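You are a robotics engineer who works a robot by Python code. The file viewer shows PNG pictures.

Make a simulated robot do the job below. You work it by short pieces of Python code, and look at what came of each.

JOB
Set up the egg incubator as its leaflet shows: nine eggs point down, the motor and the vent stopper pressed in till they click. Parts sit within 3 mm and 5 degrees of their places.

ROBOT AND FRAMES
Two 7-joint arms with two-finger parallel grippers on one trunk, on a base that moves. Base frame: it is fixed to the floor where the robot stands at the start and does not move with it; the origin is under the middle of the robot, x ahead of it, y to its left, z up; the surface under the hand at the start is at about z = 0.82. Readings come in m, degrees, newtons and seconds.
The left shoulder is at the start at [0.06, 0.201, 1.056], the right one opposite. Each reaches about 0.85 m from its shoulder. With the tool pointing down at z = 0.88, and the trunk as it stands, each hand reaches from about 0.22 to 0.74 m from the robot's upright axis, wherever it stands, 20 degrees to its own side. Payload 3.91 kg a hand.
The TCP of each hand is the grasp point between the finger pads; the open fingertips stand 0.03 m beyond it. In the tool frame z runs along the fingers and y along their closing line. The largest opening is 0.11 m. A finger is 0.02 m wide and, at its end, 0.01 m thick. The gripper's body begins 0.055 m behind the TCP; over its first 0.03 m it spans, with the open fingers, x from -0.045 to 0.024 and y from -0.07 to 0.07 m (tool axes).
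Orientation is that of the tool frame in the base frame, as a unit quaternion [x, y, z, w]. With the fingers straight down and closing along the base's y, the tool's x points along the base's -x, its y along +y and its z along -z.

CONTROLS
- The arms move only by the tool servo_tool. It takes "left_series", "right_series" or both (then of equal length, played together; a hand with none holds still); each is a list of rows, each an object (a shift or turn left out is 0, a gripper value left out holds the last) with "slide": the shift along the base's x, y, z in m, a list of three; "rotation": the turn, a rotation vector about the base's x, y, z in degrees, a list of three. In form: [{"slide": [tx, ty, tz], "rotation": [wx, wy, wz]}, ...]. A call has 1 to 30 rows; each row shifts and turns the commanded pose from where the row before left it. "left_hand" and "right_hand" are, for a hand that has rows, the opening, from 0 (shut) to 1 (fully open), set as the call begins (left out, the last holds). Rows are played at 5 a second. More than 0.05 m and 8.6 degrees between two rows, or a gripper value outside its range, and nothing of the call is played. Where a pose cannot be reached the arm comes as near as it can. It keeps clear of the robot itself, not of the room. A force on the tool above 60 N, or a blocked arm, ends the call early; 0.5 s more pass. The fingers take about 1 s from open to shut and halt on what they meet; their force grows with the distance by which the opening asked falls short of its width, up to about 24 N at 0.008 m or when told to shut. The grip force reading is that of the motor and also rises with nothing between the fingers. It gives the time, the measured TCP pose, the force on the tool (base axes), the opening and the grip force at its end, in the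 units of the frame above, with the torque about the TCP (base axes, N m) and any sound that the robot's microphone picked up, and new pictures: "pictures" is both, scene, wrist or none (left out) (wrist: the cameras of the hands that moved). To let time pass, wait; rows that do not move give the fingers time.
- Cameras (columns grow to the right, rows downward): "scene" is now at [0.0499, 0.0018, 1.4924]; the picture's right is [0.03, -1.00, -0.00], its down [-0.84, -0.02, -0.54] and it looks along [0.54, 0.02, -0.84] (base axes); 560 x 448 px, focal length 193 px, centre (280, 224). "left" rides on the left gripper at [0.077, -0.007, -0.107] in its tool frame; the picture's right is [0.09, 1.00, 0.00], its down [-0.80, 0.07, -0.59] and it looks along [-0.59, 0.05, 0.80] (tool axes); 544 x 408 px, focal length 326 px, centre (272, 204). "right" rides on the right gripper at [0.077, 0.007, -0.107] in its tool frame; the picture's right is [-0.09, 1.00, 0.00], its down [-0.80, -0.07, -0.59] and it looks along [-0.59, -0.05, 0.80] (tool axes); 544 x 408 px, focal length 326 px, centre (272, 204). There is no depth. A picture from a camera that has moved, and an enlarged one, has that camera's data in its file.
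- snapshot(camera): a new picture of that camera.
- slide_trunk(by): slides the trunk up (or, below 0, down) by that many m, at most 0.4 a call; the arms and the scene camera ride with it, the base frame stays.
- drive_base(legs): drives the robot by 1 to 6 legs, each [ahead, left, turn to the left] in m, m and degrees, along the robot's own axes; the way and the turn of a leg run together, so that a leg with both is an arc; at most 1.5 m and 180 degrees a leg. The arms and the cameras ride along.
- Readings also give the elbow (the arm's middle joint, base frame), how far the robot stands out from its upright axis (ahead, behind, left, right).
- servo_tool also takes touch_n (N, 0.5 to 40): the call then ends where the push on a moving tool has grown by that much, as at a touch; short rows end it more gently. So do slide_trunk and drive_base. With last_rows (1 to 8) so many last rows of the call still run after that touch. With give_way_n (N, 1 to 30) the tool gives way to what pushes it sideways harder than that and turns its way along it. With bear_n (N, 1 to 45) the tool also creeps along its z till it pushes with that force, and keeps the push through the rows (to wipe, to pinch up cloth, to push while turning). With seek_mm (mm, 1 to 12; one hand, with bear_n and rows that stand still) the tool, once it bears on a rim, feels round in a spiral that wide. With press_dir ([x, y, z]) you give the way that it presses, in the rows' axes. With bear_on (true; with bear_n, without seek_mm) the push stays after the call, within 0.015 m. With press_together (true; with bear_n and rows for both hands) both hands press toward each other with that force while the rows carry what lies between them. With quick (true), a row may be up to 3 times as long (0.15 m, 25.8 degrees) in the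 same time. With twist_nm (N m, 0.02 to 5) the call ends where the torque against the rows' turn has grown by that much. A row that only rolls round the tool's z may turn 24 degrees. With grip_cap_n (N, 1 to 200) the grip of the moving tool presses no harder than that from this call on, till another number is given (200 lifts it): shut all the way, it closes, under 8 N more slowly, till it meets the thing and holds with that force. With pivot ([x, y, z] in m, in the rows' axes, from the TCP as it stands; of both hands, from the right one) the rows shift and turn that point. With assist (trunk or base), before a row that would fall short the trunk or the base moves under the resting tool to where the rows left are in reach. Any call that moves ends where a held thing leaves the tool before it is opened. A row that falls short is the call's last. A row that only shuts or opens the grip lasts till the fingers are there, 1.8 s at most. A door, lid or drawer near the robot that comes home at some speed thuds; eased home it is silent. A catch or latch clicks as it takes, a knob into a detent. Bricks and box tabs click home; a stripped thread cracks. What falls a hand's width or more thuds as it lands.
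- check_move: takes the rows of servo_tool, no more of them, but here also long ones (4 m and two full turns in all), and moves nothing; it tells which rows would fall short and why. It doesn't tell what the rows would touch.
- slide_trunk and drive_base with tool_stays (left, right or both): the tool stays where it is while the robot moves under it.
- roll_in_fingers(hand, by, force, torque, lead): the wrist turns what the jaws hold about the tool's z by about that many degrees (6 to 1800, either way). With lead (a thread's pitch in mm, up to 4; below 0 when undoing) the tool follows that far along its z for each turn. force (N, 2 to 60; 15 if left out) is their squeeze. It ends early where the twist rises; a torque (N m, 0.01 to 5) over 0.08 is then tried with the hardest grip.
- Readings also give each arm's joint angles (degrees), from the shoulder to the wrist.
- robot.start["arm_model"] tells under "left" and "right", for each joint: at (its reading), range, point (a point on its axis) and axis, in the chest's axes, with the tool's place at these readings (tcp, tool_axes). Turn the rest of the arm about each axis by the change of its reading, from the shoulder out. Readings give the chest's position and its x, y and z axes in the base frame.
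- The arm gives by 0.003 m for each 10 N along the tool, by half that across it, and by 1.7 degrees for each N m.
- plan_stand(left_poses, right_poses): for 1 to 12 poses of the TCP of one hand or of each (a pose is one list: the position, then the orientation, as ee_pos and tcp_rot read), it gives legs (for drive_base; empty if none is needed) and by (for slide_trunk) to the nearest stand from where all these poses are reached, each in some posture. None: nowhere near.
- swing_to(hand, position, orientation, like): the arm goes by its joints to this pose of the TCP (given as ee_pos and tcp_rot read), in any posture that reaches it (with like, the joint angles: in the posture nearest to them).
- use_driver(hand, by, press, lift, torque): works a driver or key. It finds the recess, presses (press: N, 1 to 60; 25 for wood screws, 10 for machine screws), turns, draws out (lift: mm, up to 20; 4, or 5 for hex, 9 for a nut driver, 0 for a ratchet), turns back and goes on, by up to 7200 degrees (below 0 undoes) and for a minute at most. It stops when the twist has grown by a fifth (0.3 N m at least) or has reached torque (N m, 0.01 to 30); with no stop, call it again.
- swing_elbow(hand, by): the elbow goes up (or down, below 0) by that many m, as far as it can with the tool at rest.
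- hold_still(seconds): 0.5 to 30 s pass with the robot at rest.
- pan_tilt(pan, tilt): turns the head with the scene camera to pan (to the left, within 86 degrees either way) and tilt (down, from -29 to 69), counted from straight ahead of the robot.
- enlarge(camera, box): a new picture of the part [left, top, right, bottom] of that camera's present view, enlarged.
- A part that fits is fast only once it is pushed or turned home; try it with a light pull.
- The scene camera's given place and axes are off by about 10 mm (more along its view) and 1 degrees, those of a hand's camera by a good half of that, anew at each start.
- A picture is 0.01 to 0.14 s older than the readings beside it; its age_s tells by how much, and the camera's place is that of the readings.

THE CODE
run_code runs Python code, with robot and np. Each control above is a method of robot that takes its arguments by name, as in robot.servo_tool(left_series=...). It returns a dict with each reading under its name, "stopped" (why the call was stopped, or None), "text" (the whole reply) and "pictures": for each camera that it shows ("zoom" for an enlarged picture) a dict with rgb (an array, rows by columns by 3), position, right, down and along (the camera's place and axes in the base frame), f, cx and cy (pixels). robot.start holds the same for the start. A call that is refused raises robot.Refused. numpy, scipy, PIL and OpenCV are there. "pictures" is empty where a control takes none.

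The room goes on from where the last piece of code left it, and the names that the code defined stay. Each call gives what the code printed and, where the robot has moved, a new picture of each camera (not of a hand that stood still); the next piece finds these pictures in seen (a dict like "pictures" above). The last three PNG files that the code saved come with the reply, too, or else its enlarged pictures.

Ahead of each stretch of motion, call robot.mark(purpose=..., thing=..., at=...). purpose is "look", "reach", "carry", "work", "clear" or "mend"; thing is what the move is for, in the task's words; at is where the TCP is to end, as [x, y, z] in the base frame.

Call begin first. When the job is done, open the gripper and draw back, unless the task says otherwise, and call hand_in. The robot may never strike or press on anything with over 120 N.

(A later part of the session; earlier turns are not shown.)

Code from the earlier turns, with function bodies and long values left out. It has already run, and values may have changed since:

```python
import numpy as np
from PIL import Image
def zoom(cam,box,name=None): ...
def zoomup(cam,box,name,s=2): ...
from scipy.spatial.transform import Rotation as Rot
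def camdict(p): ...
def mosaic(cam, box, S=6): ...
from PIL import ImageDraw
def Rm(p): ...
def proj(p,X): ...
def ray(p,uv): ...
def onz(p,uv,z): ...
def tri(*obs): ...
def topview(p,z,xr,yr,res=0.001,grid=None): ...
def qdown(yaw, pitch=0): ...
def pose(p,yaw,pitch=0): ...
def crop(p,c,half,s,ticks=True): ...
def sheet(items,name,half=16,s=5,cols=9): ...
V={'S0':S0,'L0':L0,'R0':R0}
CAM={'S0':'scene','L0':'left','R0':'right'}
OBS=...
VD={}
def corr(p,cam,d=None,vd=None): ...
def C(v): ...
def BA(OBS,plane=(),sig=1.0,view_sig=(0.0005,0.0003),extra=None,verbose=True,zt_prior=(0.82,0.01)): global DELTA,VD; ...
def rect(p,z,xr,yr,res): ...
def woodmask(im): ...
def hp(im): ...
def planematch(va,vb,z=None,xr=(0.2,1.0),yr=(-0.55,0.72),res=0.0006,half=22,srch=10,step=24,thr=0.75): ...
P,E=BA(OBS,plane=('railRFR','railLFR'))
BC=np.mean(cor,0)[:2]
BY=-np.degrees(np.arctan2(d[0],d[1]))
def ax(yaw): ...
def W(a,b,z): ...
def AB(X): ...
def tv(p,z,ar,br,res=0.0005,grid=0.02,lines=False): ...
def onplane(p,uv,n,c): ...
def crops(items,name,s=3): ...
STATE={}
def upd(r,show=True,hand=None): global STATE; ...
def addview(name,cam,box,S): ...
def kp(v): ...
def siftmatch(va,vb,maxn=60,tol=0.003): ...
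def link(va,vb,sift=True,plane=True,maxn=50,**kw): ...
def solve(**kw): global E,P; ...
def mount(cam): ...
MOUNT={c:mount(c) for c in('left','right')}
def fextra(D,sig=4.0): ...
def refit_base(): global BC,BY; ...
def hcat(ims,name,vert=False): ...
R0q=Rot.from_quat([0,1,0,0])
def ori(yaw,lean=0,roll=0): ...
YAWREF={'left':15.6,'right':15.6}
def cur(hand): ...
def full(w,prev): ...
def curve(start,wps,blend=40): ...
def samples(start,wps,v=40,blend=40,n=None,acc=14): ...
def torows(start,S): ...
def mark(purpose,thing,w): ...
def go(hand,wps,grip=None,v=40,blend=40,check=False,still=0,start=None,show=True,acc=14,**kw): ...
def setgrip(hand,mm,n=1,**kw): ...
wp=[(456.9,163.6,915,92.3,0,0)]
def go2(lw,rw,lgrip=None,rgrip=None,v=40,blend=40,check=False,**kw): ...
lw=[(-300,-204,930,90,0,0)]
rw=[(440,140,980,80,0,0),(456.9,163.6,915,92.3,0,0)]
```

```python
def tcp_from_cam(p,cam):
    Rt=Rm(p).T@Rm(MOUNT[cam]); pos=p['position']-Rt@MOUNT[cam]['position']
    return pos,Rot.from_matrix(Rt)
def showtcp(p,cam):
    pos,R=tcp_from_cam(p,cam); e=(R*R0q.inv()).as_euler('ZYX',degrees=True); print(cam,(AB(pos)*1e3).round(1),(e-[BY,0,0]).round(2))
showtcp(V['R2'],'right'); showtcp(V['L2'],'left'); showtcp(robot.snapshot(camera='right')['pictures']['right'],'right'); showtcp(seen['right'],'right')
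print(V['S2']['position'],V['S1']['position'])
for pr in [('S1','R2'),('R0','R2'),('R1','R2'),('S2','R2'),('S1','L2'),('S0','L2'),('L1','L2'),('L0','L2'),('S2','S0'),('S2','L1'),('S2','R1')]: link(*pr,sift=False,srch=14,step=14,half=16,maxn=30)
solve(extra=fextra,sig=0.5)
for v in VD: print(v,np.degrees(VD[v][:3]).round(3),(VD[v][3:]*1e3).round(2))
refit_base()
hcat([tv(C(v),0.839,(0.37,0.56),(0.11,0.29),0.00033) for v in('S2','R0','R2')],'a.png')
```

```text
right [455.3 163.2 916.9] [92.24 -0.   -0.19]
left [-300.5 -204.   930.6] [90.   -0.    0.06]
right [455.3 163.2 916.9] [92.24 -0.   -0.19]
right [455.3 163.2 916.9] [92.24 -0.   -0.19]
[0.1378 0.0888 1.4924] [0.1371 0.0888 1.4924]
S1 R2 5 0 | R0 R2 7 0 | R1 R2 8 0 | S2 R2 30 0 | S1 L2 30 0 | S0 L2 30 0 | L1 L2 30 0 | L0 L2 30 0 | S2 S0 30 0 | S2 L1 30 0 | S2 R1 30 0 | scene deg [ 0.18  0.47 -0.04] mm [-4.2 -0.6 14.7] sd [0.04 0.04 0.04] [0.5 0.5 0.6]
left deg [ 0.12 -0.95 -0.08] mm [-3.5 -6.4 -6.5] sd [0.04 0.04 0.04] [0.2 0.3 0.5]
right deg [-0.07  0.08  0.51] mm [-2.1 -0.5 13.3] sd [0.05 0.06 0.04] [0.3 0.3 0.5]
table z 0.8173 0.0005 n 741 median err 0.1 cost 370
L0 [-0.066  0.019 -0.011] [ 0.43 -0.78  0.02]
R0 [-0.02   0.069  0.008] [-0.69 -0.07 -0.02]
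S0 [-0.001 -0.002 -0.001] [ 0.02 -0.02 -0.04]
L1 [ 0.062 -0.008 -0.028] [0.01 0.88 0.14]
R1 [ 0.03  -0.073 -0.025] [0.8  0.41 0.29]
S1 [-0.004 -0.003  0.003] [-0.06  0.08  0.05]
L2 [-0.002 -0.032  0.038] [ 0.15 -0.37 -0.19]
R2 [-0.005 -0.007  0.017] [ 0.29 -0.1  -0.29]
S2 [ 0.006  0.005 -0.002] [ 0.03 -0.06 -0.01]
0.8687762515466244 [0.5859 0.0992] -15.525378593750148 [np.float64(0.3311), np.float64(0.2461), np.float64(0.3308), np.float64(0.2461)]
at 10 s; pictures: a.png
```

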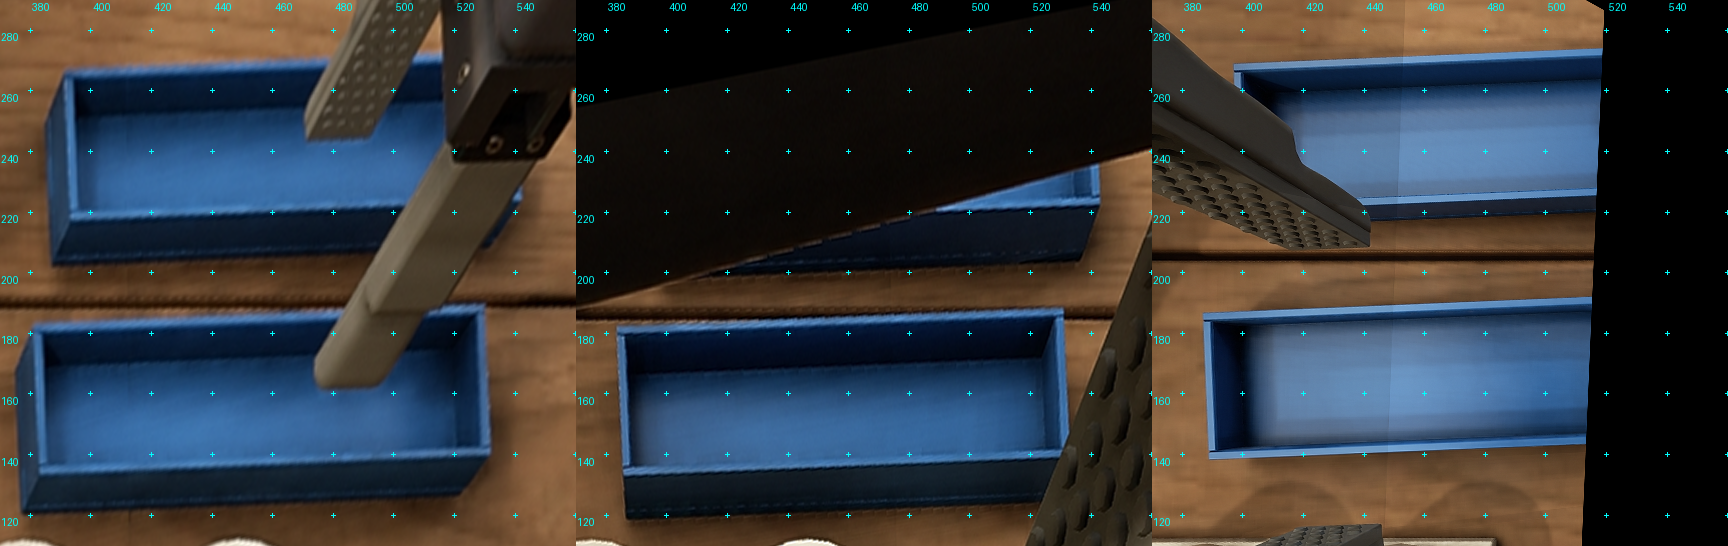

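```python
for c,v in (('left','L0'),('right','R0')):
    st=V[v]['state']; Rt=Rot.from_quat(st[c+'_tcp_rot']).as_matrix(); R=Rm(V[v])@Rt
    print(c,(V[v]['position']-np.array(st[c+'_ee_pos']))@Rt,R.round(4).tolist())
# the two mounts are mirror images: use the mean of both
def mkmount(s):
    R=np.array([[0.0873*s,0.9962,0.0],[-0.8016,0.0705*s,-0.5937],[-0.5914,0.0518*s,0.8047]]); u,_,vt=np.linalg.svd(R); R=u@vt
    return dict(position=np.array([0.0769,-0.0068*s,-0.1075]),right=R[0],down=R[1],along=R[2],f=325.7*3,cx=816,cy=612)
MOUNT={'left':mkmount(1),'right':mkmount(-1)}
solve(extra=fextra,sig=0.5,view_sig=(0.001,0.0005))
def tool(p,cam):
    # p: corrected view -> tool pose (a,b,z,yaw,lean,roll)
    m=corr(MOUNT[cam],cam); Rt=Rm(p).T@Rm(m); pos=p['position']-Rt@m['position']
    e=(Rot.from_matrix(Rt)*R0q.inv()).as_euler('ZYX',degrees=True); y=e[0]-BY; y+=360*np.round((YAWREF[cam]-y)/360)
    return np.r_[AB(pos)*1e3,y,-e[1],e[2]]
def Wm(Q):
    Q=np.atleast_2d(np.array(Q,float))/1e3; ea,eb=ax(BY)
    return np.array([BC[0],BC[1],0])+Q[:,:1]*ea+Q[:,1:2]*eb+Q[:,2:3]*np.array([0,0,1.])
def abz(p,uv,z): return AB(onz(p,uv,z/1e3))*1e3
def abt(*obs):
    X,e=tri(*obs); return (AB(X)*1e3).round(1),(np.array(e)*1e3).round(2)
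def overlay(p,segs,box=None,s=2,col=(255,0,255),pad=25):
    pts=[proj(p,Wm(q)) for q in segs]
    if box is None:
        a=np.vstack(pts); H,Wd=p['rgb'].shape[:2]; box=(max(0,int(a[:,0].min()-pad)),max(0,int(a[:,1].min()-pad)),min(Wd,int(a[:,0].max()+pad)),min(H,int(a[:,1].max()+pad)))
    im=Image.fromarray(p['rgb']).crop(box); im=im.resize((int(im.width*s),int(im.height*s)),Image.BICUBIC); d=ImageDraw.Draw(im)
    for q in pts:
        q=(q-box[:2])*s-0.5
        if len(q)==1: d.ellipse([q[0,0]-2,q[0,1]-2,q[0,0]+2,q[0,1]+2],outline=col); continue
        for i in range(len(q)-1):
            n=max(2,int(np.linalg.norm(q[i+1]-q[i])/6))
            if n>400: n=400
            for t in np.linspace(0,1,n): x=q[i]*(1-t)+q[i+1]*t; d.rectangle([round(x[0]),round(x[1]),round(x[0]),round(x[1])+0],fill=col); d.point([round(x[0])+1,round(x[1])],fill=col)
    return im
def rect3(a,b,z,la,lb,yaw=0):
    t=np.radians(yaw); R=np.array([[np.cos(t),-np.sin(t)],[np.sin(t),np.cos(t)]])
    q=np.array([[-1,-1],[1,-1],[1,1],[-1,1],[-1,-1]])*np.array([la,lb])/2@R.T+[a,b]
    return np.c_[q,np.full(5,z)]
OBS['bBRt']={'S0':(1192,589),'S1':(1266,594)}
items=[]
for n,(a,b) in dict(FL=(-165.5,-123),FR=(165.5,-123),BR=(165.5,123),BL=(-165.5,123)).items():
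    for v in('S0','S1','S2','L0','L1','R0','R1'):
        uv=proj(C(v),Wm((a,b,868.5)))[0]; H,Wd=V[v]['rgb'].shape[:2]
        if 5<uv[0]<Wd-5 and 5<uv[1]<H-5: items.append((n+v,V[v],uv))
OBS.pop('bBRt')
sheet(items,'a.png',cols=8)
print(tool(C('R2'),'right'))
```

```text
left [ 0.0764 -0.0067 -0.108 ] [[0.0884, 0.9961, -0.0005], [-0.8018, 0.0709, -0.5934], [-0.591, 0.0529, 0.8049]]
right [ 0.077   0.007  -0.1074] [[-0.086, 0.9963, -0.0051], [-0.7994, -0.0721, -0.5964], [-0.5946, -0.0473, 0.8027]]
scene deg [ 0.16  0.46 -0.01] mm [-4.5 -0.1 14.4] sd [0.05 0.05 0.06] [0.7 0.6 0.7]
left deg [ 0.15 -0.96 -0.04] mm [-2.9 -6.8 -6.7] sd [0.05 0.05 0.05] [0.3 0.3 0.6]
right deg [-0.06  0.09  0.53] mm [-1.7 -0.4 12.9] sd [0.06 0.08 0.06] [0.4 0.3 0.6]
table z 0.8175 0.0006 n 740 median err 0.1 cost 301
[457.3569 161.2637 917.7752  92.2041   0.115   -0.1315]
at 10 s; pictures: a.png
```

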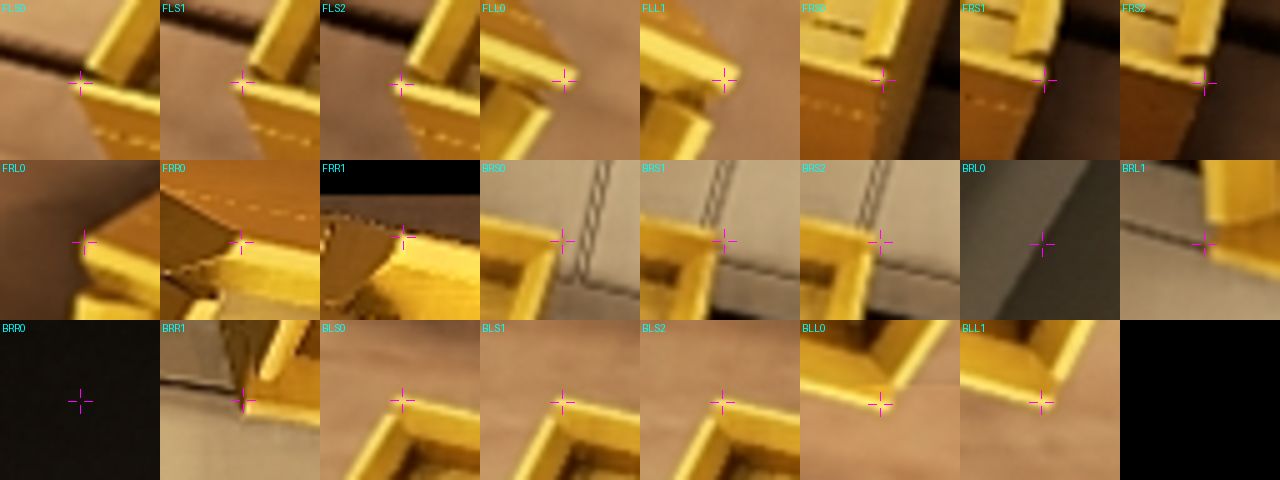

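```python
print(np.degrees(VD['R2'][:3]).round(3),(VD['R2'][3:]*1e3).round(2)); showtcp(V['R2'],'right')
def inv_tv(v,z,ar,br,res,uv):  # pixel in an earlier top view -> picture pixel
    return proj(C(v),Wm((ar[0]*1e3+uv[0]*res*1e3,br[1]*1e3-uv[1]*res*1e3,z)))[0]
for z in (834,835,836,837):
    print(z,'R2',abz(C('R2'),(731,655),z).round(1),abz(C('R2'),(942,641),z).round(1),abz(C('R2'),(365,630),z).round(1),'S1',abz(C('S1'),(1571,686),z).round(1),abz(C('S1'),(1819,731),z).round(1))
t1=rect3(459,165,835.5,150,48,2.7); t2=rect3(467.5,248.5,835.5,150,48,2.9)
hcat([overlay(C('S2'),[t1,t2],s=3),overlay(C('R2'),[t1,t2],box=(80,0,960,670),s=1)],'a.png')
```

```text
[ 0.001 -0.007  0.022] [ 0.24  0.02 -0.24]
right [457.2 161.5 917.6] [92.18 -0.11 -0.12]
834 R2 [382.2 187.3 834. ] [384.7 137.4 834. ] [392.8 272.3 834. ] S1 [377.9 135.2 834. ] [535.  145.7 834. ]
835 R2 [383.  187.1 835. ] [385.5 137.5 835. ] [393.5 271.7 835. ] S1 [377.5 134.4 835. ] [534.4 144.8 835. ]
836 R2 [383.8 187.  836. ] [386.3 137.6 836. ] [394.3 271.  836. ] S1 [377.1 133.5 836. ] [533.7 143.9 836. ]
837 R2 [384.6 186.8 837. ] [387.1 137.7 837. ] [395.  270.4 837. ] S1 [376.7 132.7 837. ] [533.1 143.  837. ]
at 10 s; pictures: a.png
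```

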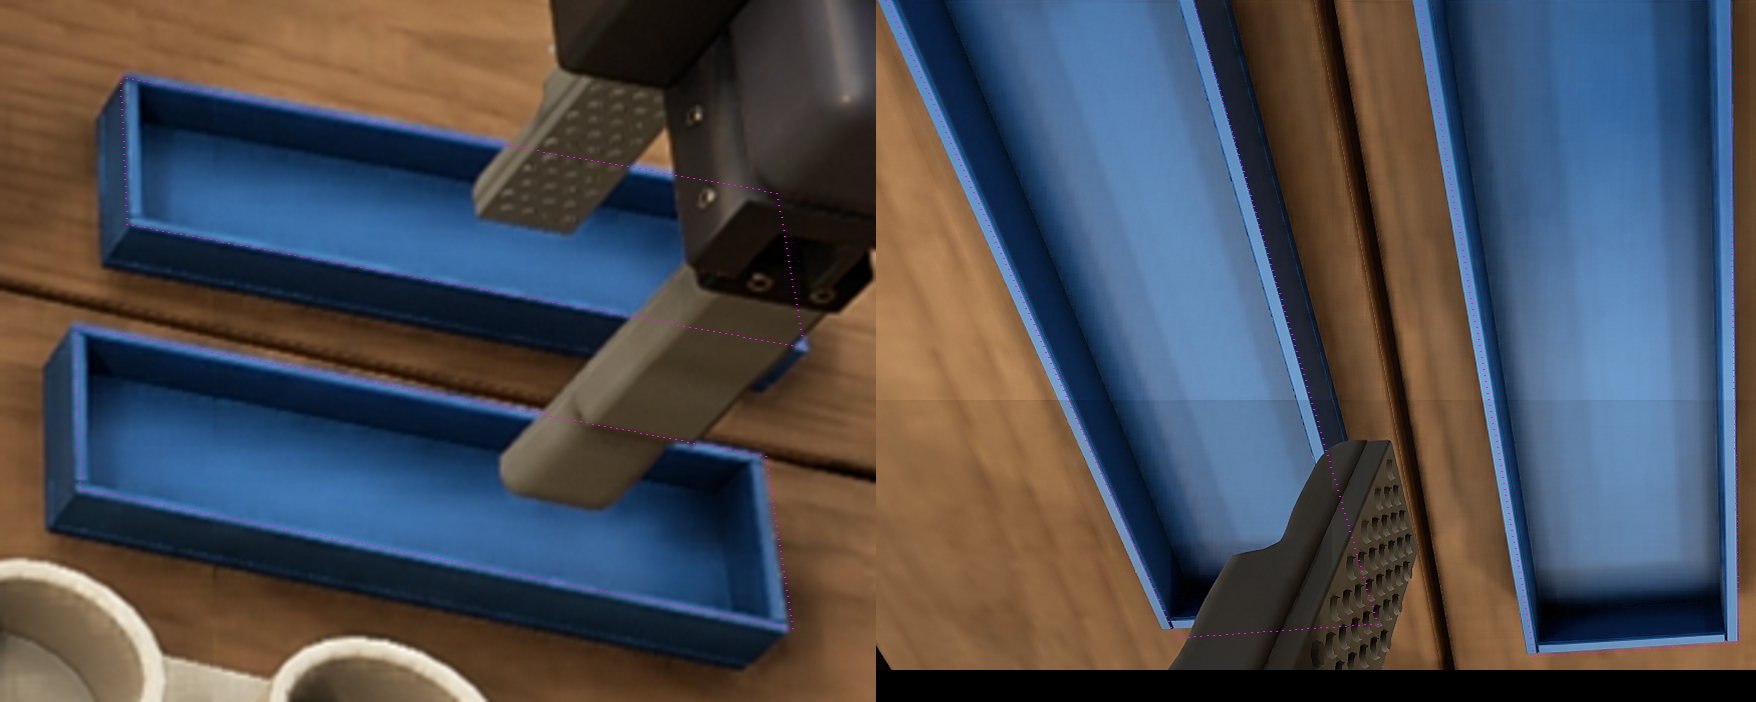

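```python
def cur(hand):
    p=robot.snapshot(camera=hand)['pictures'][hand]
    return tool(corr(p,hand),hand)
def where(hand): 
    c=cur(hand); print(hand,'at',c.round(2)); return c
mark('reach','water trough',(458.8,165.6,853.5))
r=go('right',[(458.8,165.6,885,92.7,0,0),(458.8,165.6,853.5,92.7,0,0)],v=25,still=1)
where('right')
r=setgrip('right',0)
where('right')
```

```text
right ab [460.2 165.2 852.2] ypr [92.77  0.    0.  ] open 0.0656 gf 0.1 F [0.1, 0.3, -0.2] T [0.0, -0.01, 0.0] q [27.6, 48.4, -1.7, 65.8, -19.3, 57.4, -96.6]
t 10.9 stopped None {"right joints allow a turn about the tool's z of": [310.0, -90.0], 'stops so far': 1}
right at [460.07 164.62 852.65  92.73   0.04   0.  ]
right ab [459.1 164.9 853.3] ypr [92.7   0.11  0.23] open 0.0491 gf 23.7 F [-0.1, -0.4, 0.2] T [0.02, 0.02, 0.01] q [27.5, 48.3, -1.7, 65.9, -19.3, 57.5, -96.5]
t 12.0 stopped None {'left_mean force': [-0.15, 0.09, 0.14], 'right_mean force': [-0.19, 0.05, 0.16], "right joints allow a turn about the tool's z of": [310.0, -90.0], 'stops so far': 1}
right at [460.11 163.67 853.23  92.72   0.12   0.21]
at 12 s; pictures: scene, right
```

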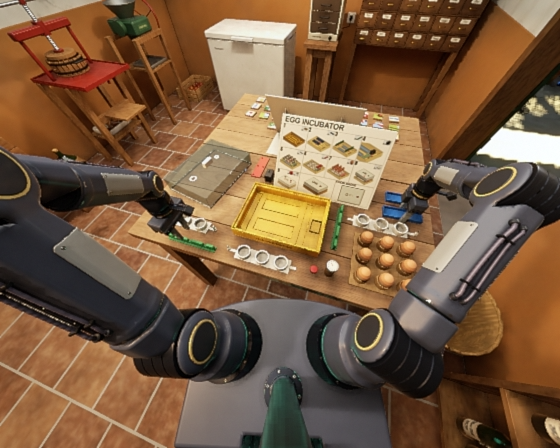

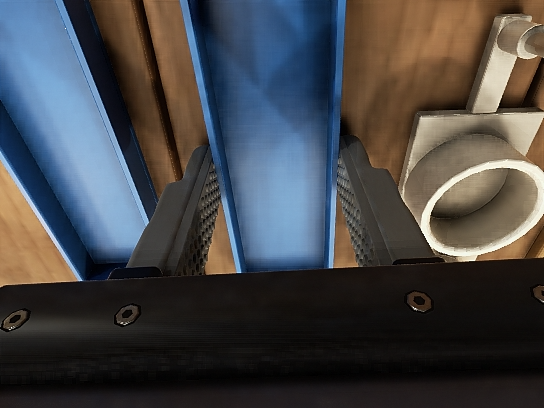

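```python
wp=[(460,155,940,92,0,0),(380,51,945,90,0,0),(-24.3,51,940,90,0,0),(-24.3,51,876,90,0,0)]
mark('carry','water trough',(-24.3,51,861.5))
r=go('right',wp,v=45,blend=[40,70,35],still=1)
where('right')
addview('R3','right',[0,0,543,300],3); addview('S3','scene',[215,170,350,265],6)
c=tool(C('R3'),'right')
seats=[rect3(-25.5,b,828.5,157,56) for b in(-51,51)]
tr=[rect3(c[0]-1.3,c[1],c[2]-18.3,150,49.5,c[3]-90)]
hcat([overlay(C('S3'),seats+tr,s=2),overlay(C('R3'),seats+tr,box=(400,0,1629,850),s=0.8)],'a.png')
```

```text
right ab [325.2  56.3 944.7] ypr [89.84  0.5   0.09] open 0.0002 gf 18.6 F [0.2, -0.6, 1.0] T [-0.02, 0.0, 0.01] q [9.1, 26.7, -1.6, 97.2, -24.1, 54.8, -71.1]
t 14.2 stopped stopped in row 9 (right hand): the held thing left the tool; the commanded pose is now the measured one {"right joints allow a turn about the tool's z of": [310.0, -110.0], 'stops so far': 1, 'stopped in row 9 (right hand)': 'the held thing left the tool; the commanded pose is now the measured one'}
right at [324.77  55.92 944.9   90.02  -0.37   0.04]
at 14 s; pictures: scene, right
```

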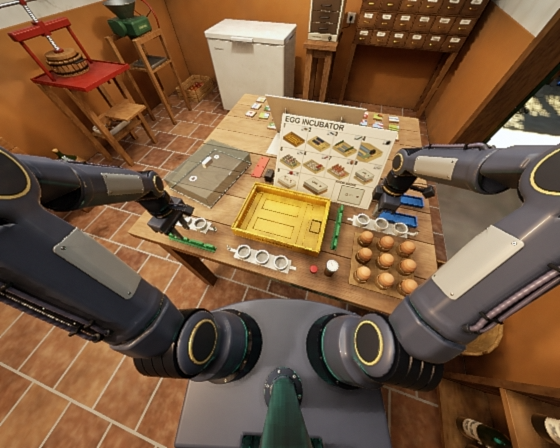

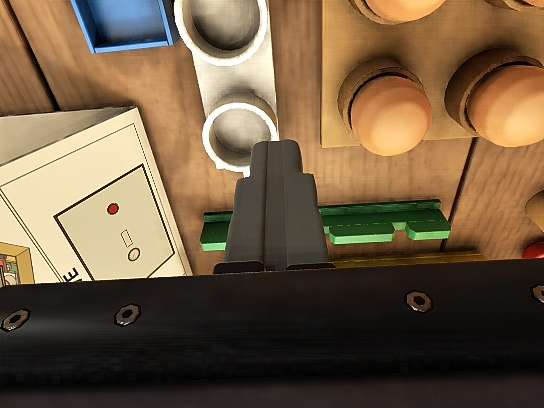

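```python
print(r['text'][-400:])
addview('S3','scene',[120,100,450,320],6)
crops([(V['S2'],(1340,520,1900,900)),(V['S3'],(1340,520,1900,900))],'a.png',2) if False else None
im=[Image.fromarray(V[v]['rgb']).crop((1340,520,1900,900)).resize((896,608),Image.BICUBIC) for v in('S2','S3')]
hcat(im,'a.png')
Image.fromarray(V['R3']['rgb']).crop((0,0,1200,800)).save('b.png')
```

```text
trunk travel left (down, up): [-0.5, 0.09]
robot x, y, heading: [0.0859, 0.088, 0.2]
stands out: [0.526, 0.287, 0.403, 0.415]
chest position: [0.0885, 0.0871, 1.0564]
chest axes: [[1.0, -0.0001, -0.0016], [0.0001, 1.0, 0.0002], [0.0016, -0.0002, 1.0]]
head pan, tilt: [1.7, 57.3]
stops so far: 1
stopped in row 9 (right hand): the held thing left the tool; the commanded pose is now the measured one
at 14 s; pictures: a.png, b.png
```

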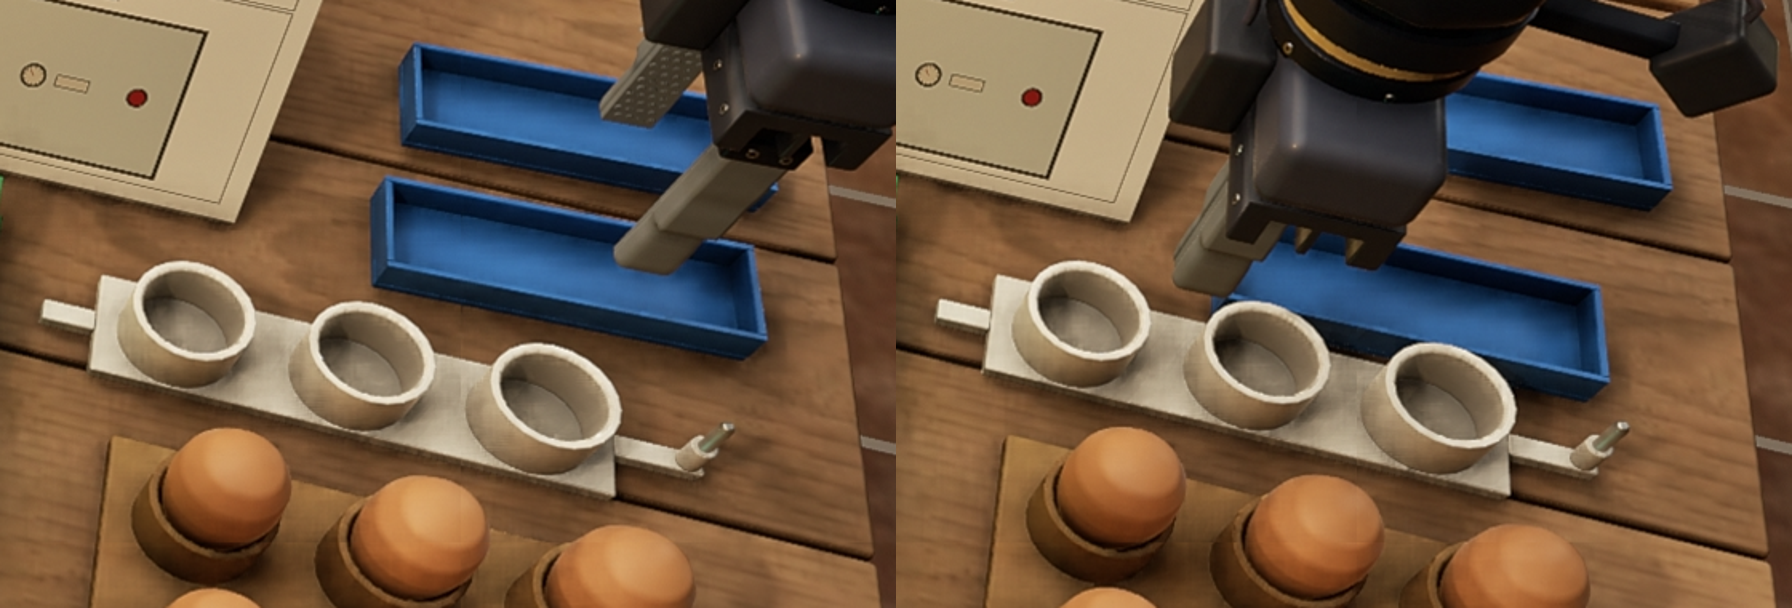

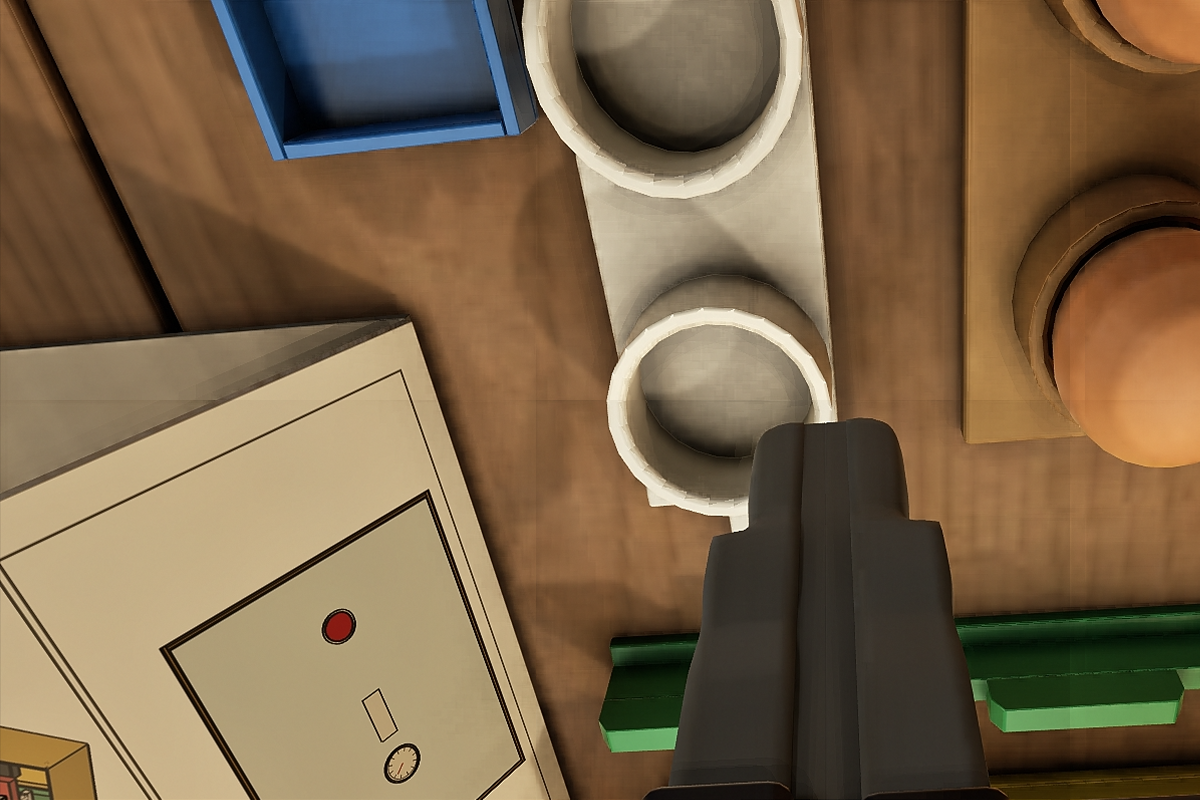

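```python
for pr in [('S1','R3'),('R0','R3'),('R1','R3'),('S2','R3'),('S3','S1'),('S3','L1')]: link(*pr,sift=False,srch=14,step=14,half=16,maxn=25)
solve(extra=fextra,sig=0.5,view_sig=(0.001,0.0005))
print(abz(C('R3'),(274,160),835).round(1),abz(C('R3'),(520,135),835).round(1))
print(abz(C('S3'),(1340+(1600-896)/1.6,520+284/1.6),835).round(1),abz(C('S3'),(1340+(1609-896)/1.6,520+383/1.6),835).round(1))
def circ(a,b,z,r,n=24):
    t=np.linspace(0,2*np.pi,n+1); return np.c_[a+r*np.cos(t),b+r*np.sin(t),np.full(n+1,z)]
hcat([tv(C(v),0.843,(0.24,0.53),(0.04,0.18),0.00033) for v in('S3','R1')],'a.png')
hcat([tv(C(v),0.843,(0.24,0.53),(0.04,0.18),0.00033) for v in('R2','R3')],'b.png')
```

```text
S1 R3 25 0 | R0 R3 25 0 | R1 R3 25 0 | S2 R3 25 0 | S3 S1 25 0 | S3 L1 25 0 | scene deg [ 0.17  0.48 -0.02] mm [-4.4 -0.1 14.3] sd [0.04 0.05 0.05] [0.6 0.5 0.7]
left deg [ 0.14 -0.97 -0.04] mm [-2.9 -6.8 -6.7] sd [0.05 0.05 0.05] [0.3 0.3 0.5]
right deg [-0.09  0.1   0.51] mm [-1.6 -0.4 12.8] sd [0.05 0.06 0.05] [0.3 0.3 0.5]
table z 0.8175 0.0006 n 888 median err 0.1 cost 386
[362.4 162.5 835. ] [362.9 113.  835. ]
[511.7 165.6 835. ] [512.2 114.6 835. ]
at 14 s; pictures: a.png, b.png
```

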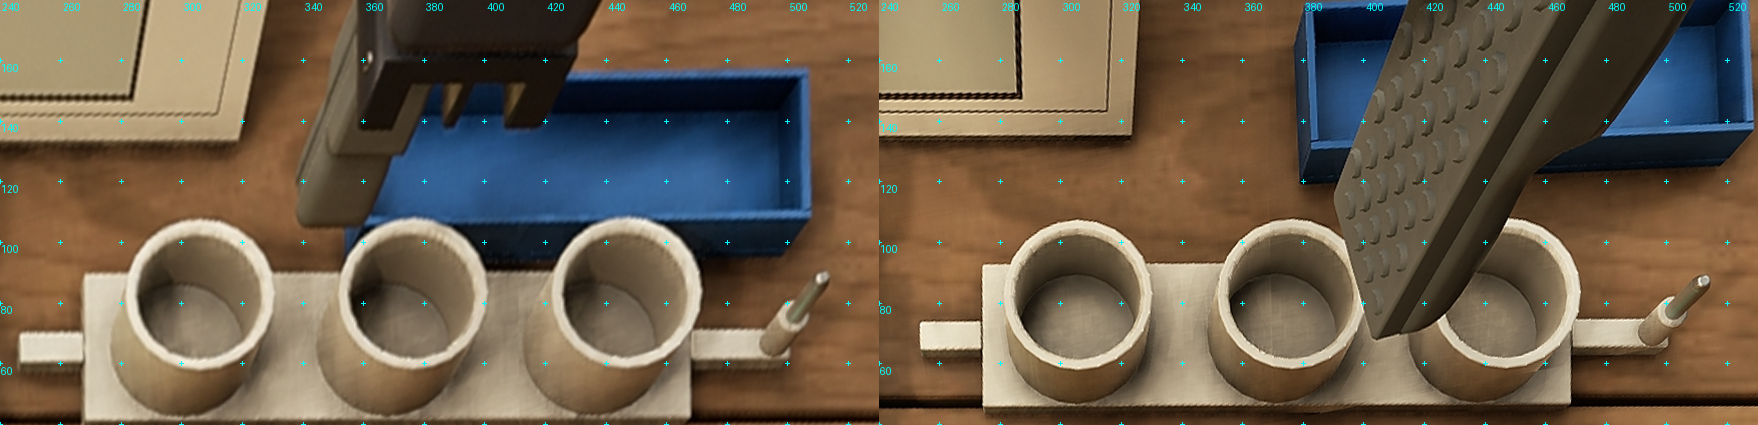

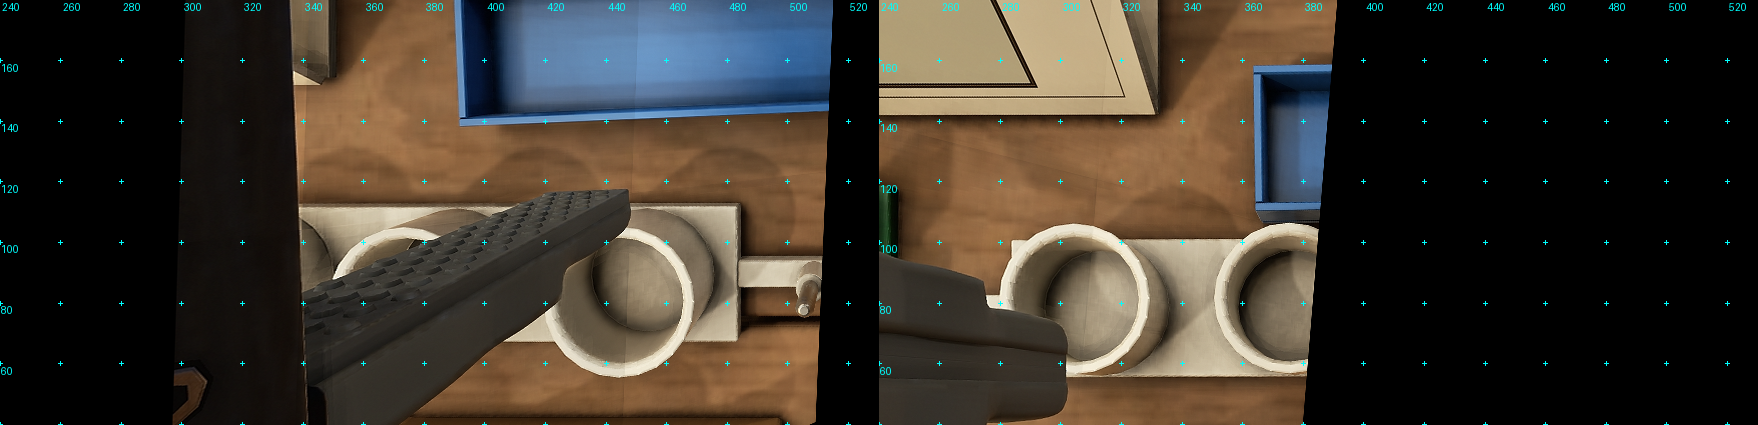

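```python
mark('mend','water trough',(416,138.6,853.5))
r=go('right',[(416,138.6,925,90.8,0,0),(416,138.6,879,90.8,0,0)],grip=58,v=40,blend=30,still=1)
def look(hand,name=None,box=(0,0,543,300),S=3):
    p=mosaic(hand,list(box),S)
    if name: V[name]=p; CAM[name]=hand
    p=corr(p,hand); c=tool(p,hand); print(hand,'at',c.round(2)); return p,c
p,c=look('right','R4')
def fingers(c,op,z=None,th=10):
    out=[]
    for s in(-1,1):
        q=np.array([[x,s*y,30] for x,y in[(-10,op/2),(10,op/2),(10,op/2+th),(-10,op/2+th),(-10,op/2)]])/1e3
        X=AB(W(*(c[:3]/1e3))+ori(*c[3:]).apply(q))*1e3
        if z is not None: X[:,2]=z
        out.append(X)
    return out
overlay(p,[rect3(437.4,138.9,835,150,49.5,0.8)]+fingers(c,58,835)+fingers(c,58,844.5)[1:],box=(400,0,1500,850),s=1).save('a.png')
```

```text
right ab [417.2 137.8 879.5] ypr [90.57  0.34  0.12] open 0.0583 gf 0.1 F [-0.3, -0.1, 0.4] T [0.03, 0.02, -0.02] q [22.5, 41.9, -1.7, 76.4, -21.3, 55.3, -87.6]
t 15.8 stopped None {"right joints allow a turn about the tool's z of": [300.0, -100.0], 'stops so far': 1}
right at [416.61 138.46 878.99  90.5   -0.15   0.02]
at 16 s; pictures: scene, right, a.png
```

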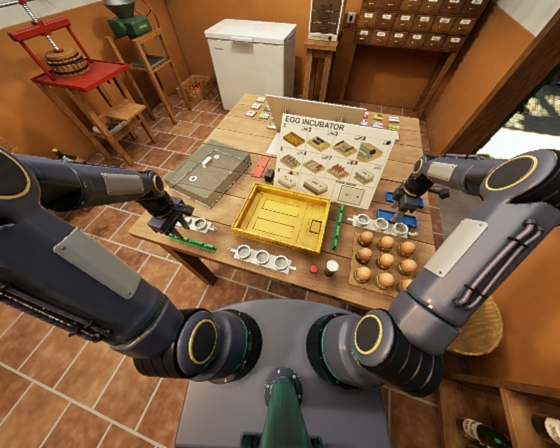

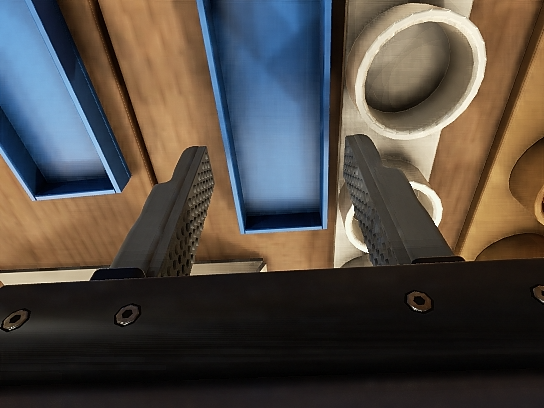

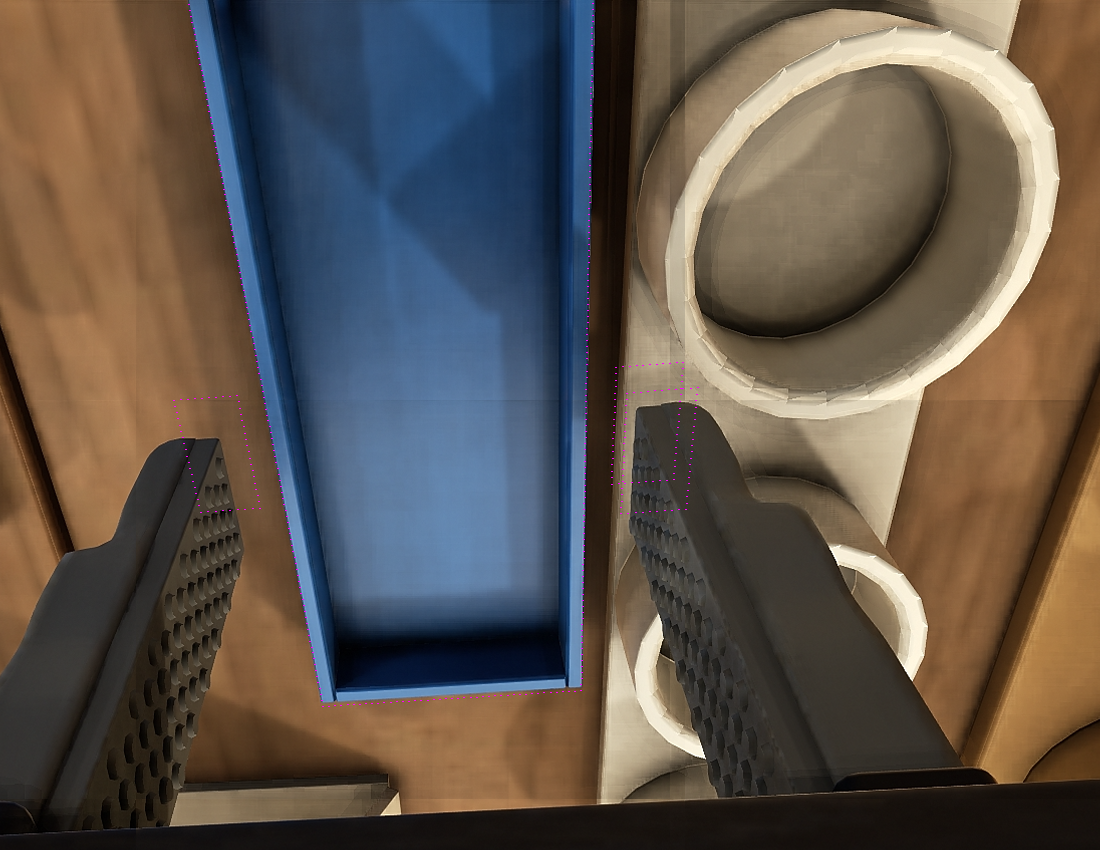

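```python
r=go('right',[(415.5,138.8,853,90.8,0,0)],v=12,start=c,touch_n=5)
c=where('right')
r=setgrip('right',0,n=2)
pA,cA=look('right',box=(150,0,400,280))
r=go('right',[(None,None,868)],v=10,still=4)
pB,cB=look('right',box=(150,0,400,280))
hcat([Image.fromarray(pA['rgb']),Image.fromarray(pB['rgb'])],'a.png')
```

```text
right ab [415.6 137.  856. ] ypr [91.15  0.36  0.28] open 0.0583 gf 0.1 F [-0.5, -0.5, 0.4] T [-0.01, 0.0, -0.01] q [23.2, 44.3, -1.9, 76.5, -21.7, 52.8, -87.7]
t 17.6 stopped stopped in row 3 (right hand): the force on the tool changed by as much as was asked; the commanded pose now lies on the row's line, as far along as the tool got {"right joints allow a turn about the tool's z of": [310.0, -100.0], 'stops so far': 1, 'stopped in row 3 (right hand)': "the force on the tool changed by as much as was asked; the commanded pose now lies on the row's line, as far along as the tool got"}
right at [415.22 138.39 855.36  91.05  -0.24   0.16]
right ab [415.2 137.3 856.4] ypr [91.14  0.16 -0.02] open 0.0491 gf 24.0 F [0.2, 0.4, 0.1] T [0.0, 0.0, 0.0] q [23.2, 44.2, -1.8, 76.6, -21.7, 52.6, -87.7]
t 18.8 stopped None {'left_mean force': [0.03, -0.08, 0.14], 'right_mean force': [-0.22, 0.17, 0.27], "right joints allow a turn about the tool's z of": [310.0, -100.0], 'stops so far': 1}
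right at [416.22 139.38 856.91  91.05  -0.08  -0.12]
right ab [414.2 138.2 866.4] ypr [91.14  0.16 -0.02] open 0.0491 gf 24.0 F [0.8, -0.2, -0.7] T [0.01, 0.01, 0.02] q [22.9, 43.0, -1.6, 76.6, -21.6, 53.8, -87.7]
t 20.1 stopped None {'left_mean force': [0.27, 0.05, 0.12], 'right_mean force': [0.14, -0.04, -0.78], "right joints allow a turn about the tool's z of": [310.0, -100.0], 'stops so far': 1}
right at [415.2  138.09 868.25  91.03  -0.12  -0.08]
at 20 s; pictures: scene, right, a.png
```

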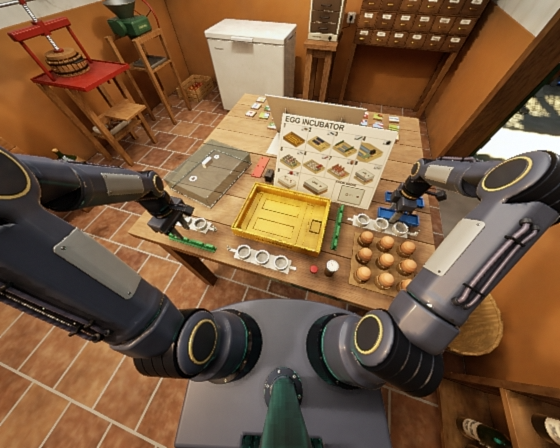

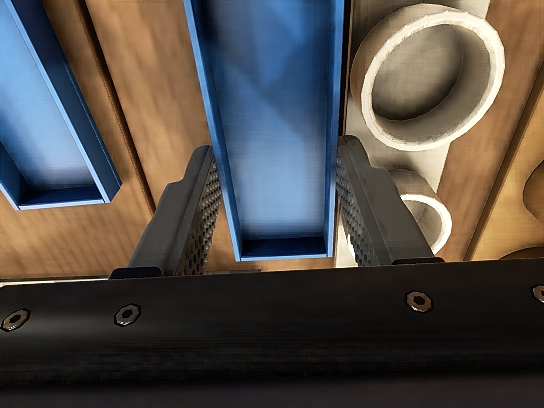

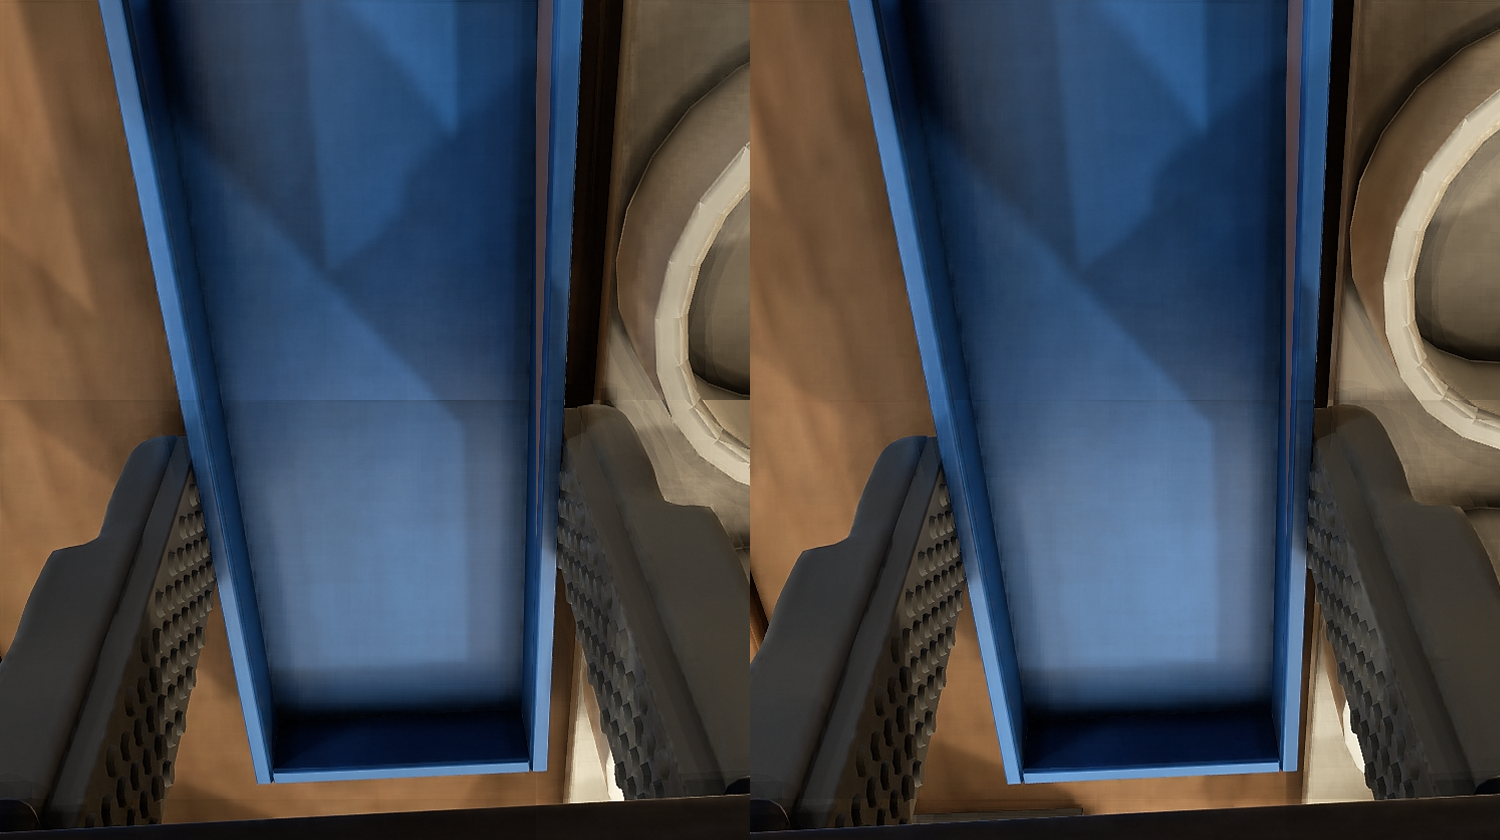

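```python
wp=[(415,138,915,91,0,0),(320,70,922,90,0,0),(-47.4,51,922,90,0,0),(-47.4,51,876,90,0,0)]
mark('carry','water trough',(-47.4,51,864))
r=go('right',wp,v=36,blend=[25,60,25],still=1,acc=9)
p,c=look('right','R5'); addview('S5','scene',[215,170,350,265],6)
seats=[rect3(-25.5,b,828.5,157,56) for b in(-51,51)]
tr=[rect3(c[0]+21.9,c[1],c[2]-21,150,49.5,c[3]-90)]
hcat([overlay(C('S5'),seats+tr,s=2),overlay(p,seats+tr,box=(400,0,1629,850),s=1)],'a.png')
```

```text
right ab [-45.5  51.6 874.2] ypr [90.09 -0.25 -0.05] open 0.0491 gf 23.5 F [0.0, 0.1, 0.1] T [0.0, 0.01, 0.01] q [-24.1, 66.1, 2.4, 62.9, -23.0, 61.6, -36.4]
t 25.1 stopped None {"right joints allow a turn about the tool's z of": [240.0, -150.0], 'stops so far': 1}
right at [-44.55  52.43 874.07  90.     0.2   -0.06]
at 25 s; pictures: scene, right, a.png
```

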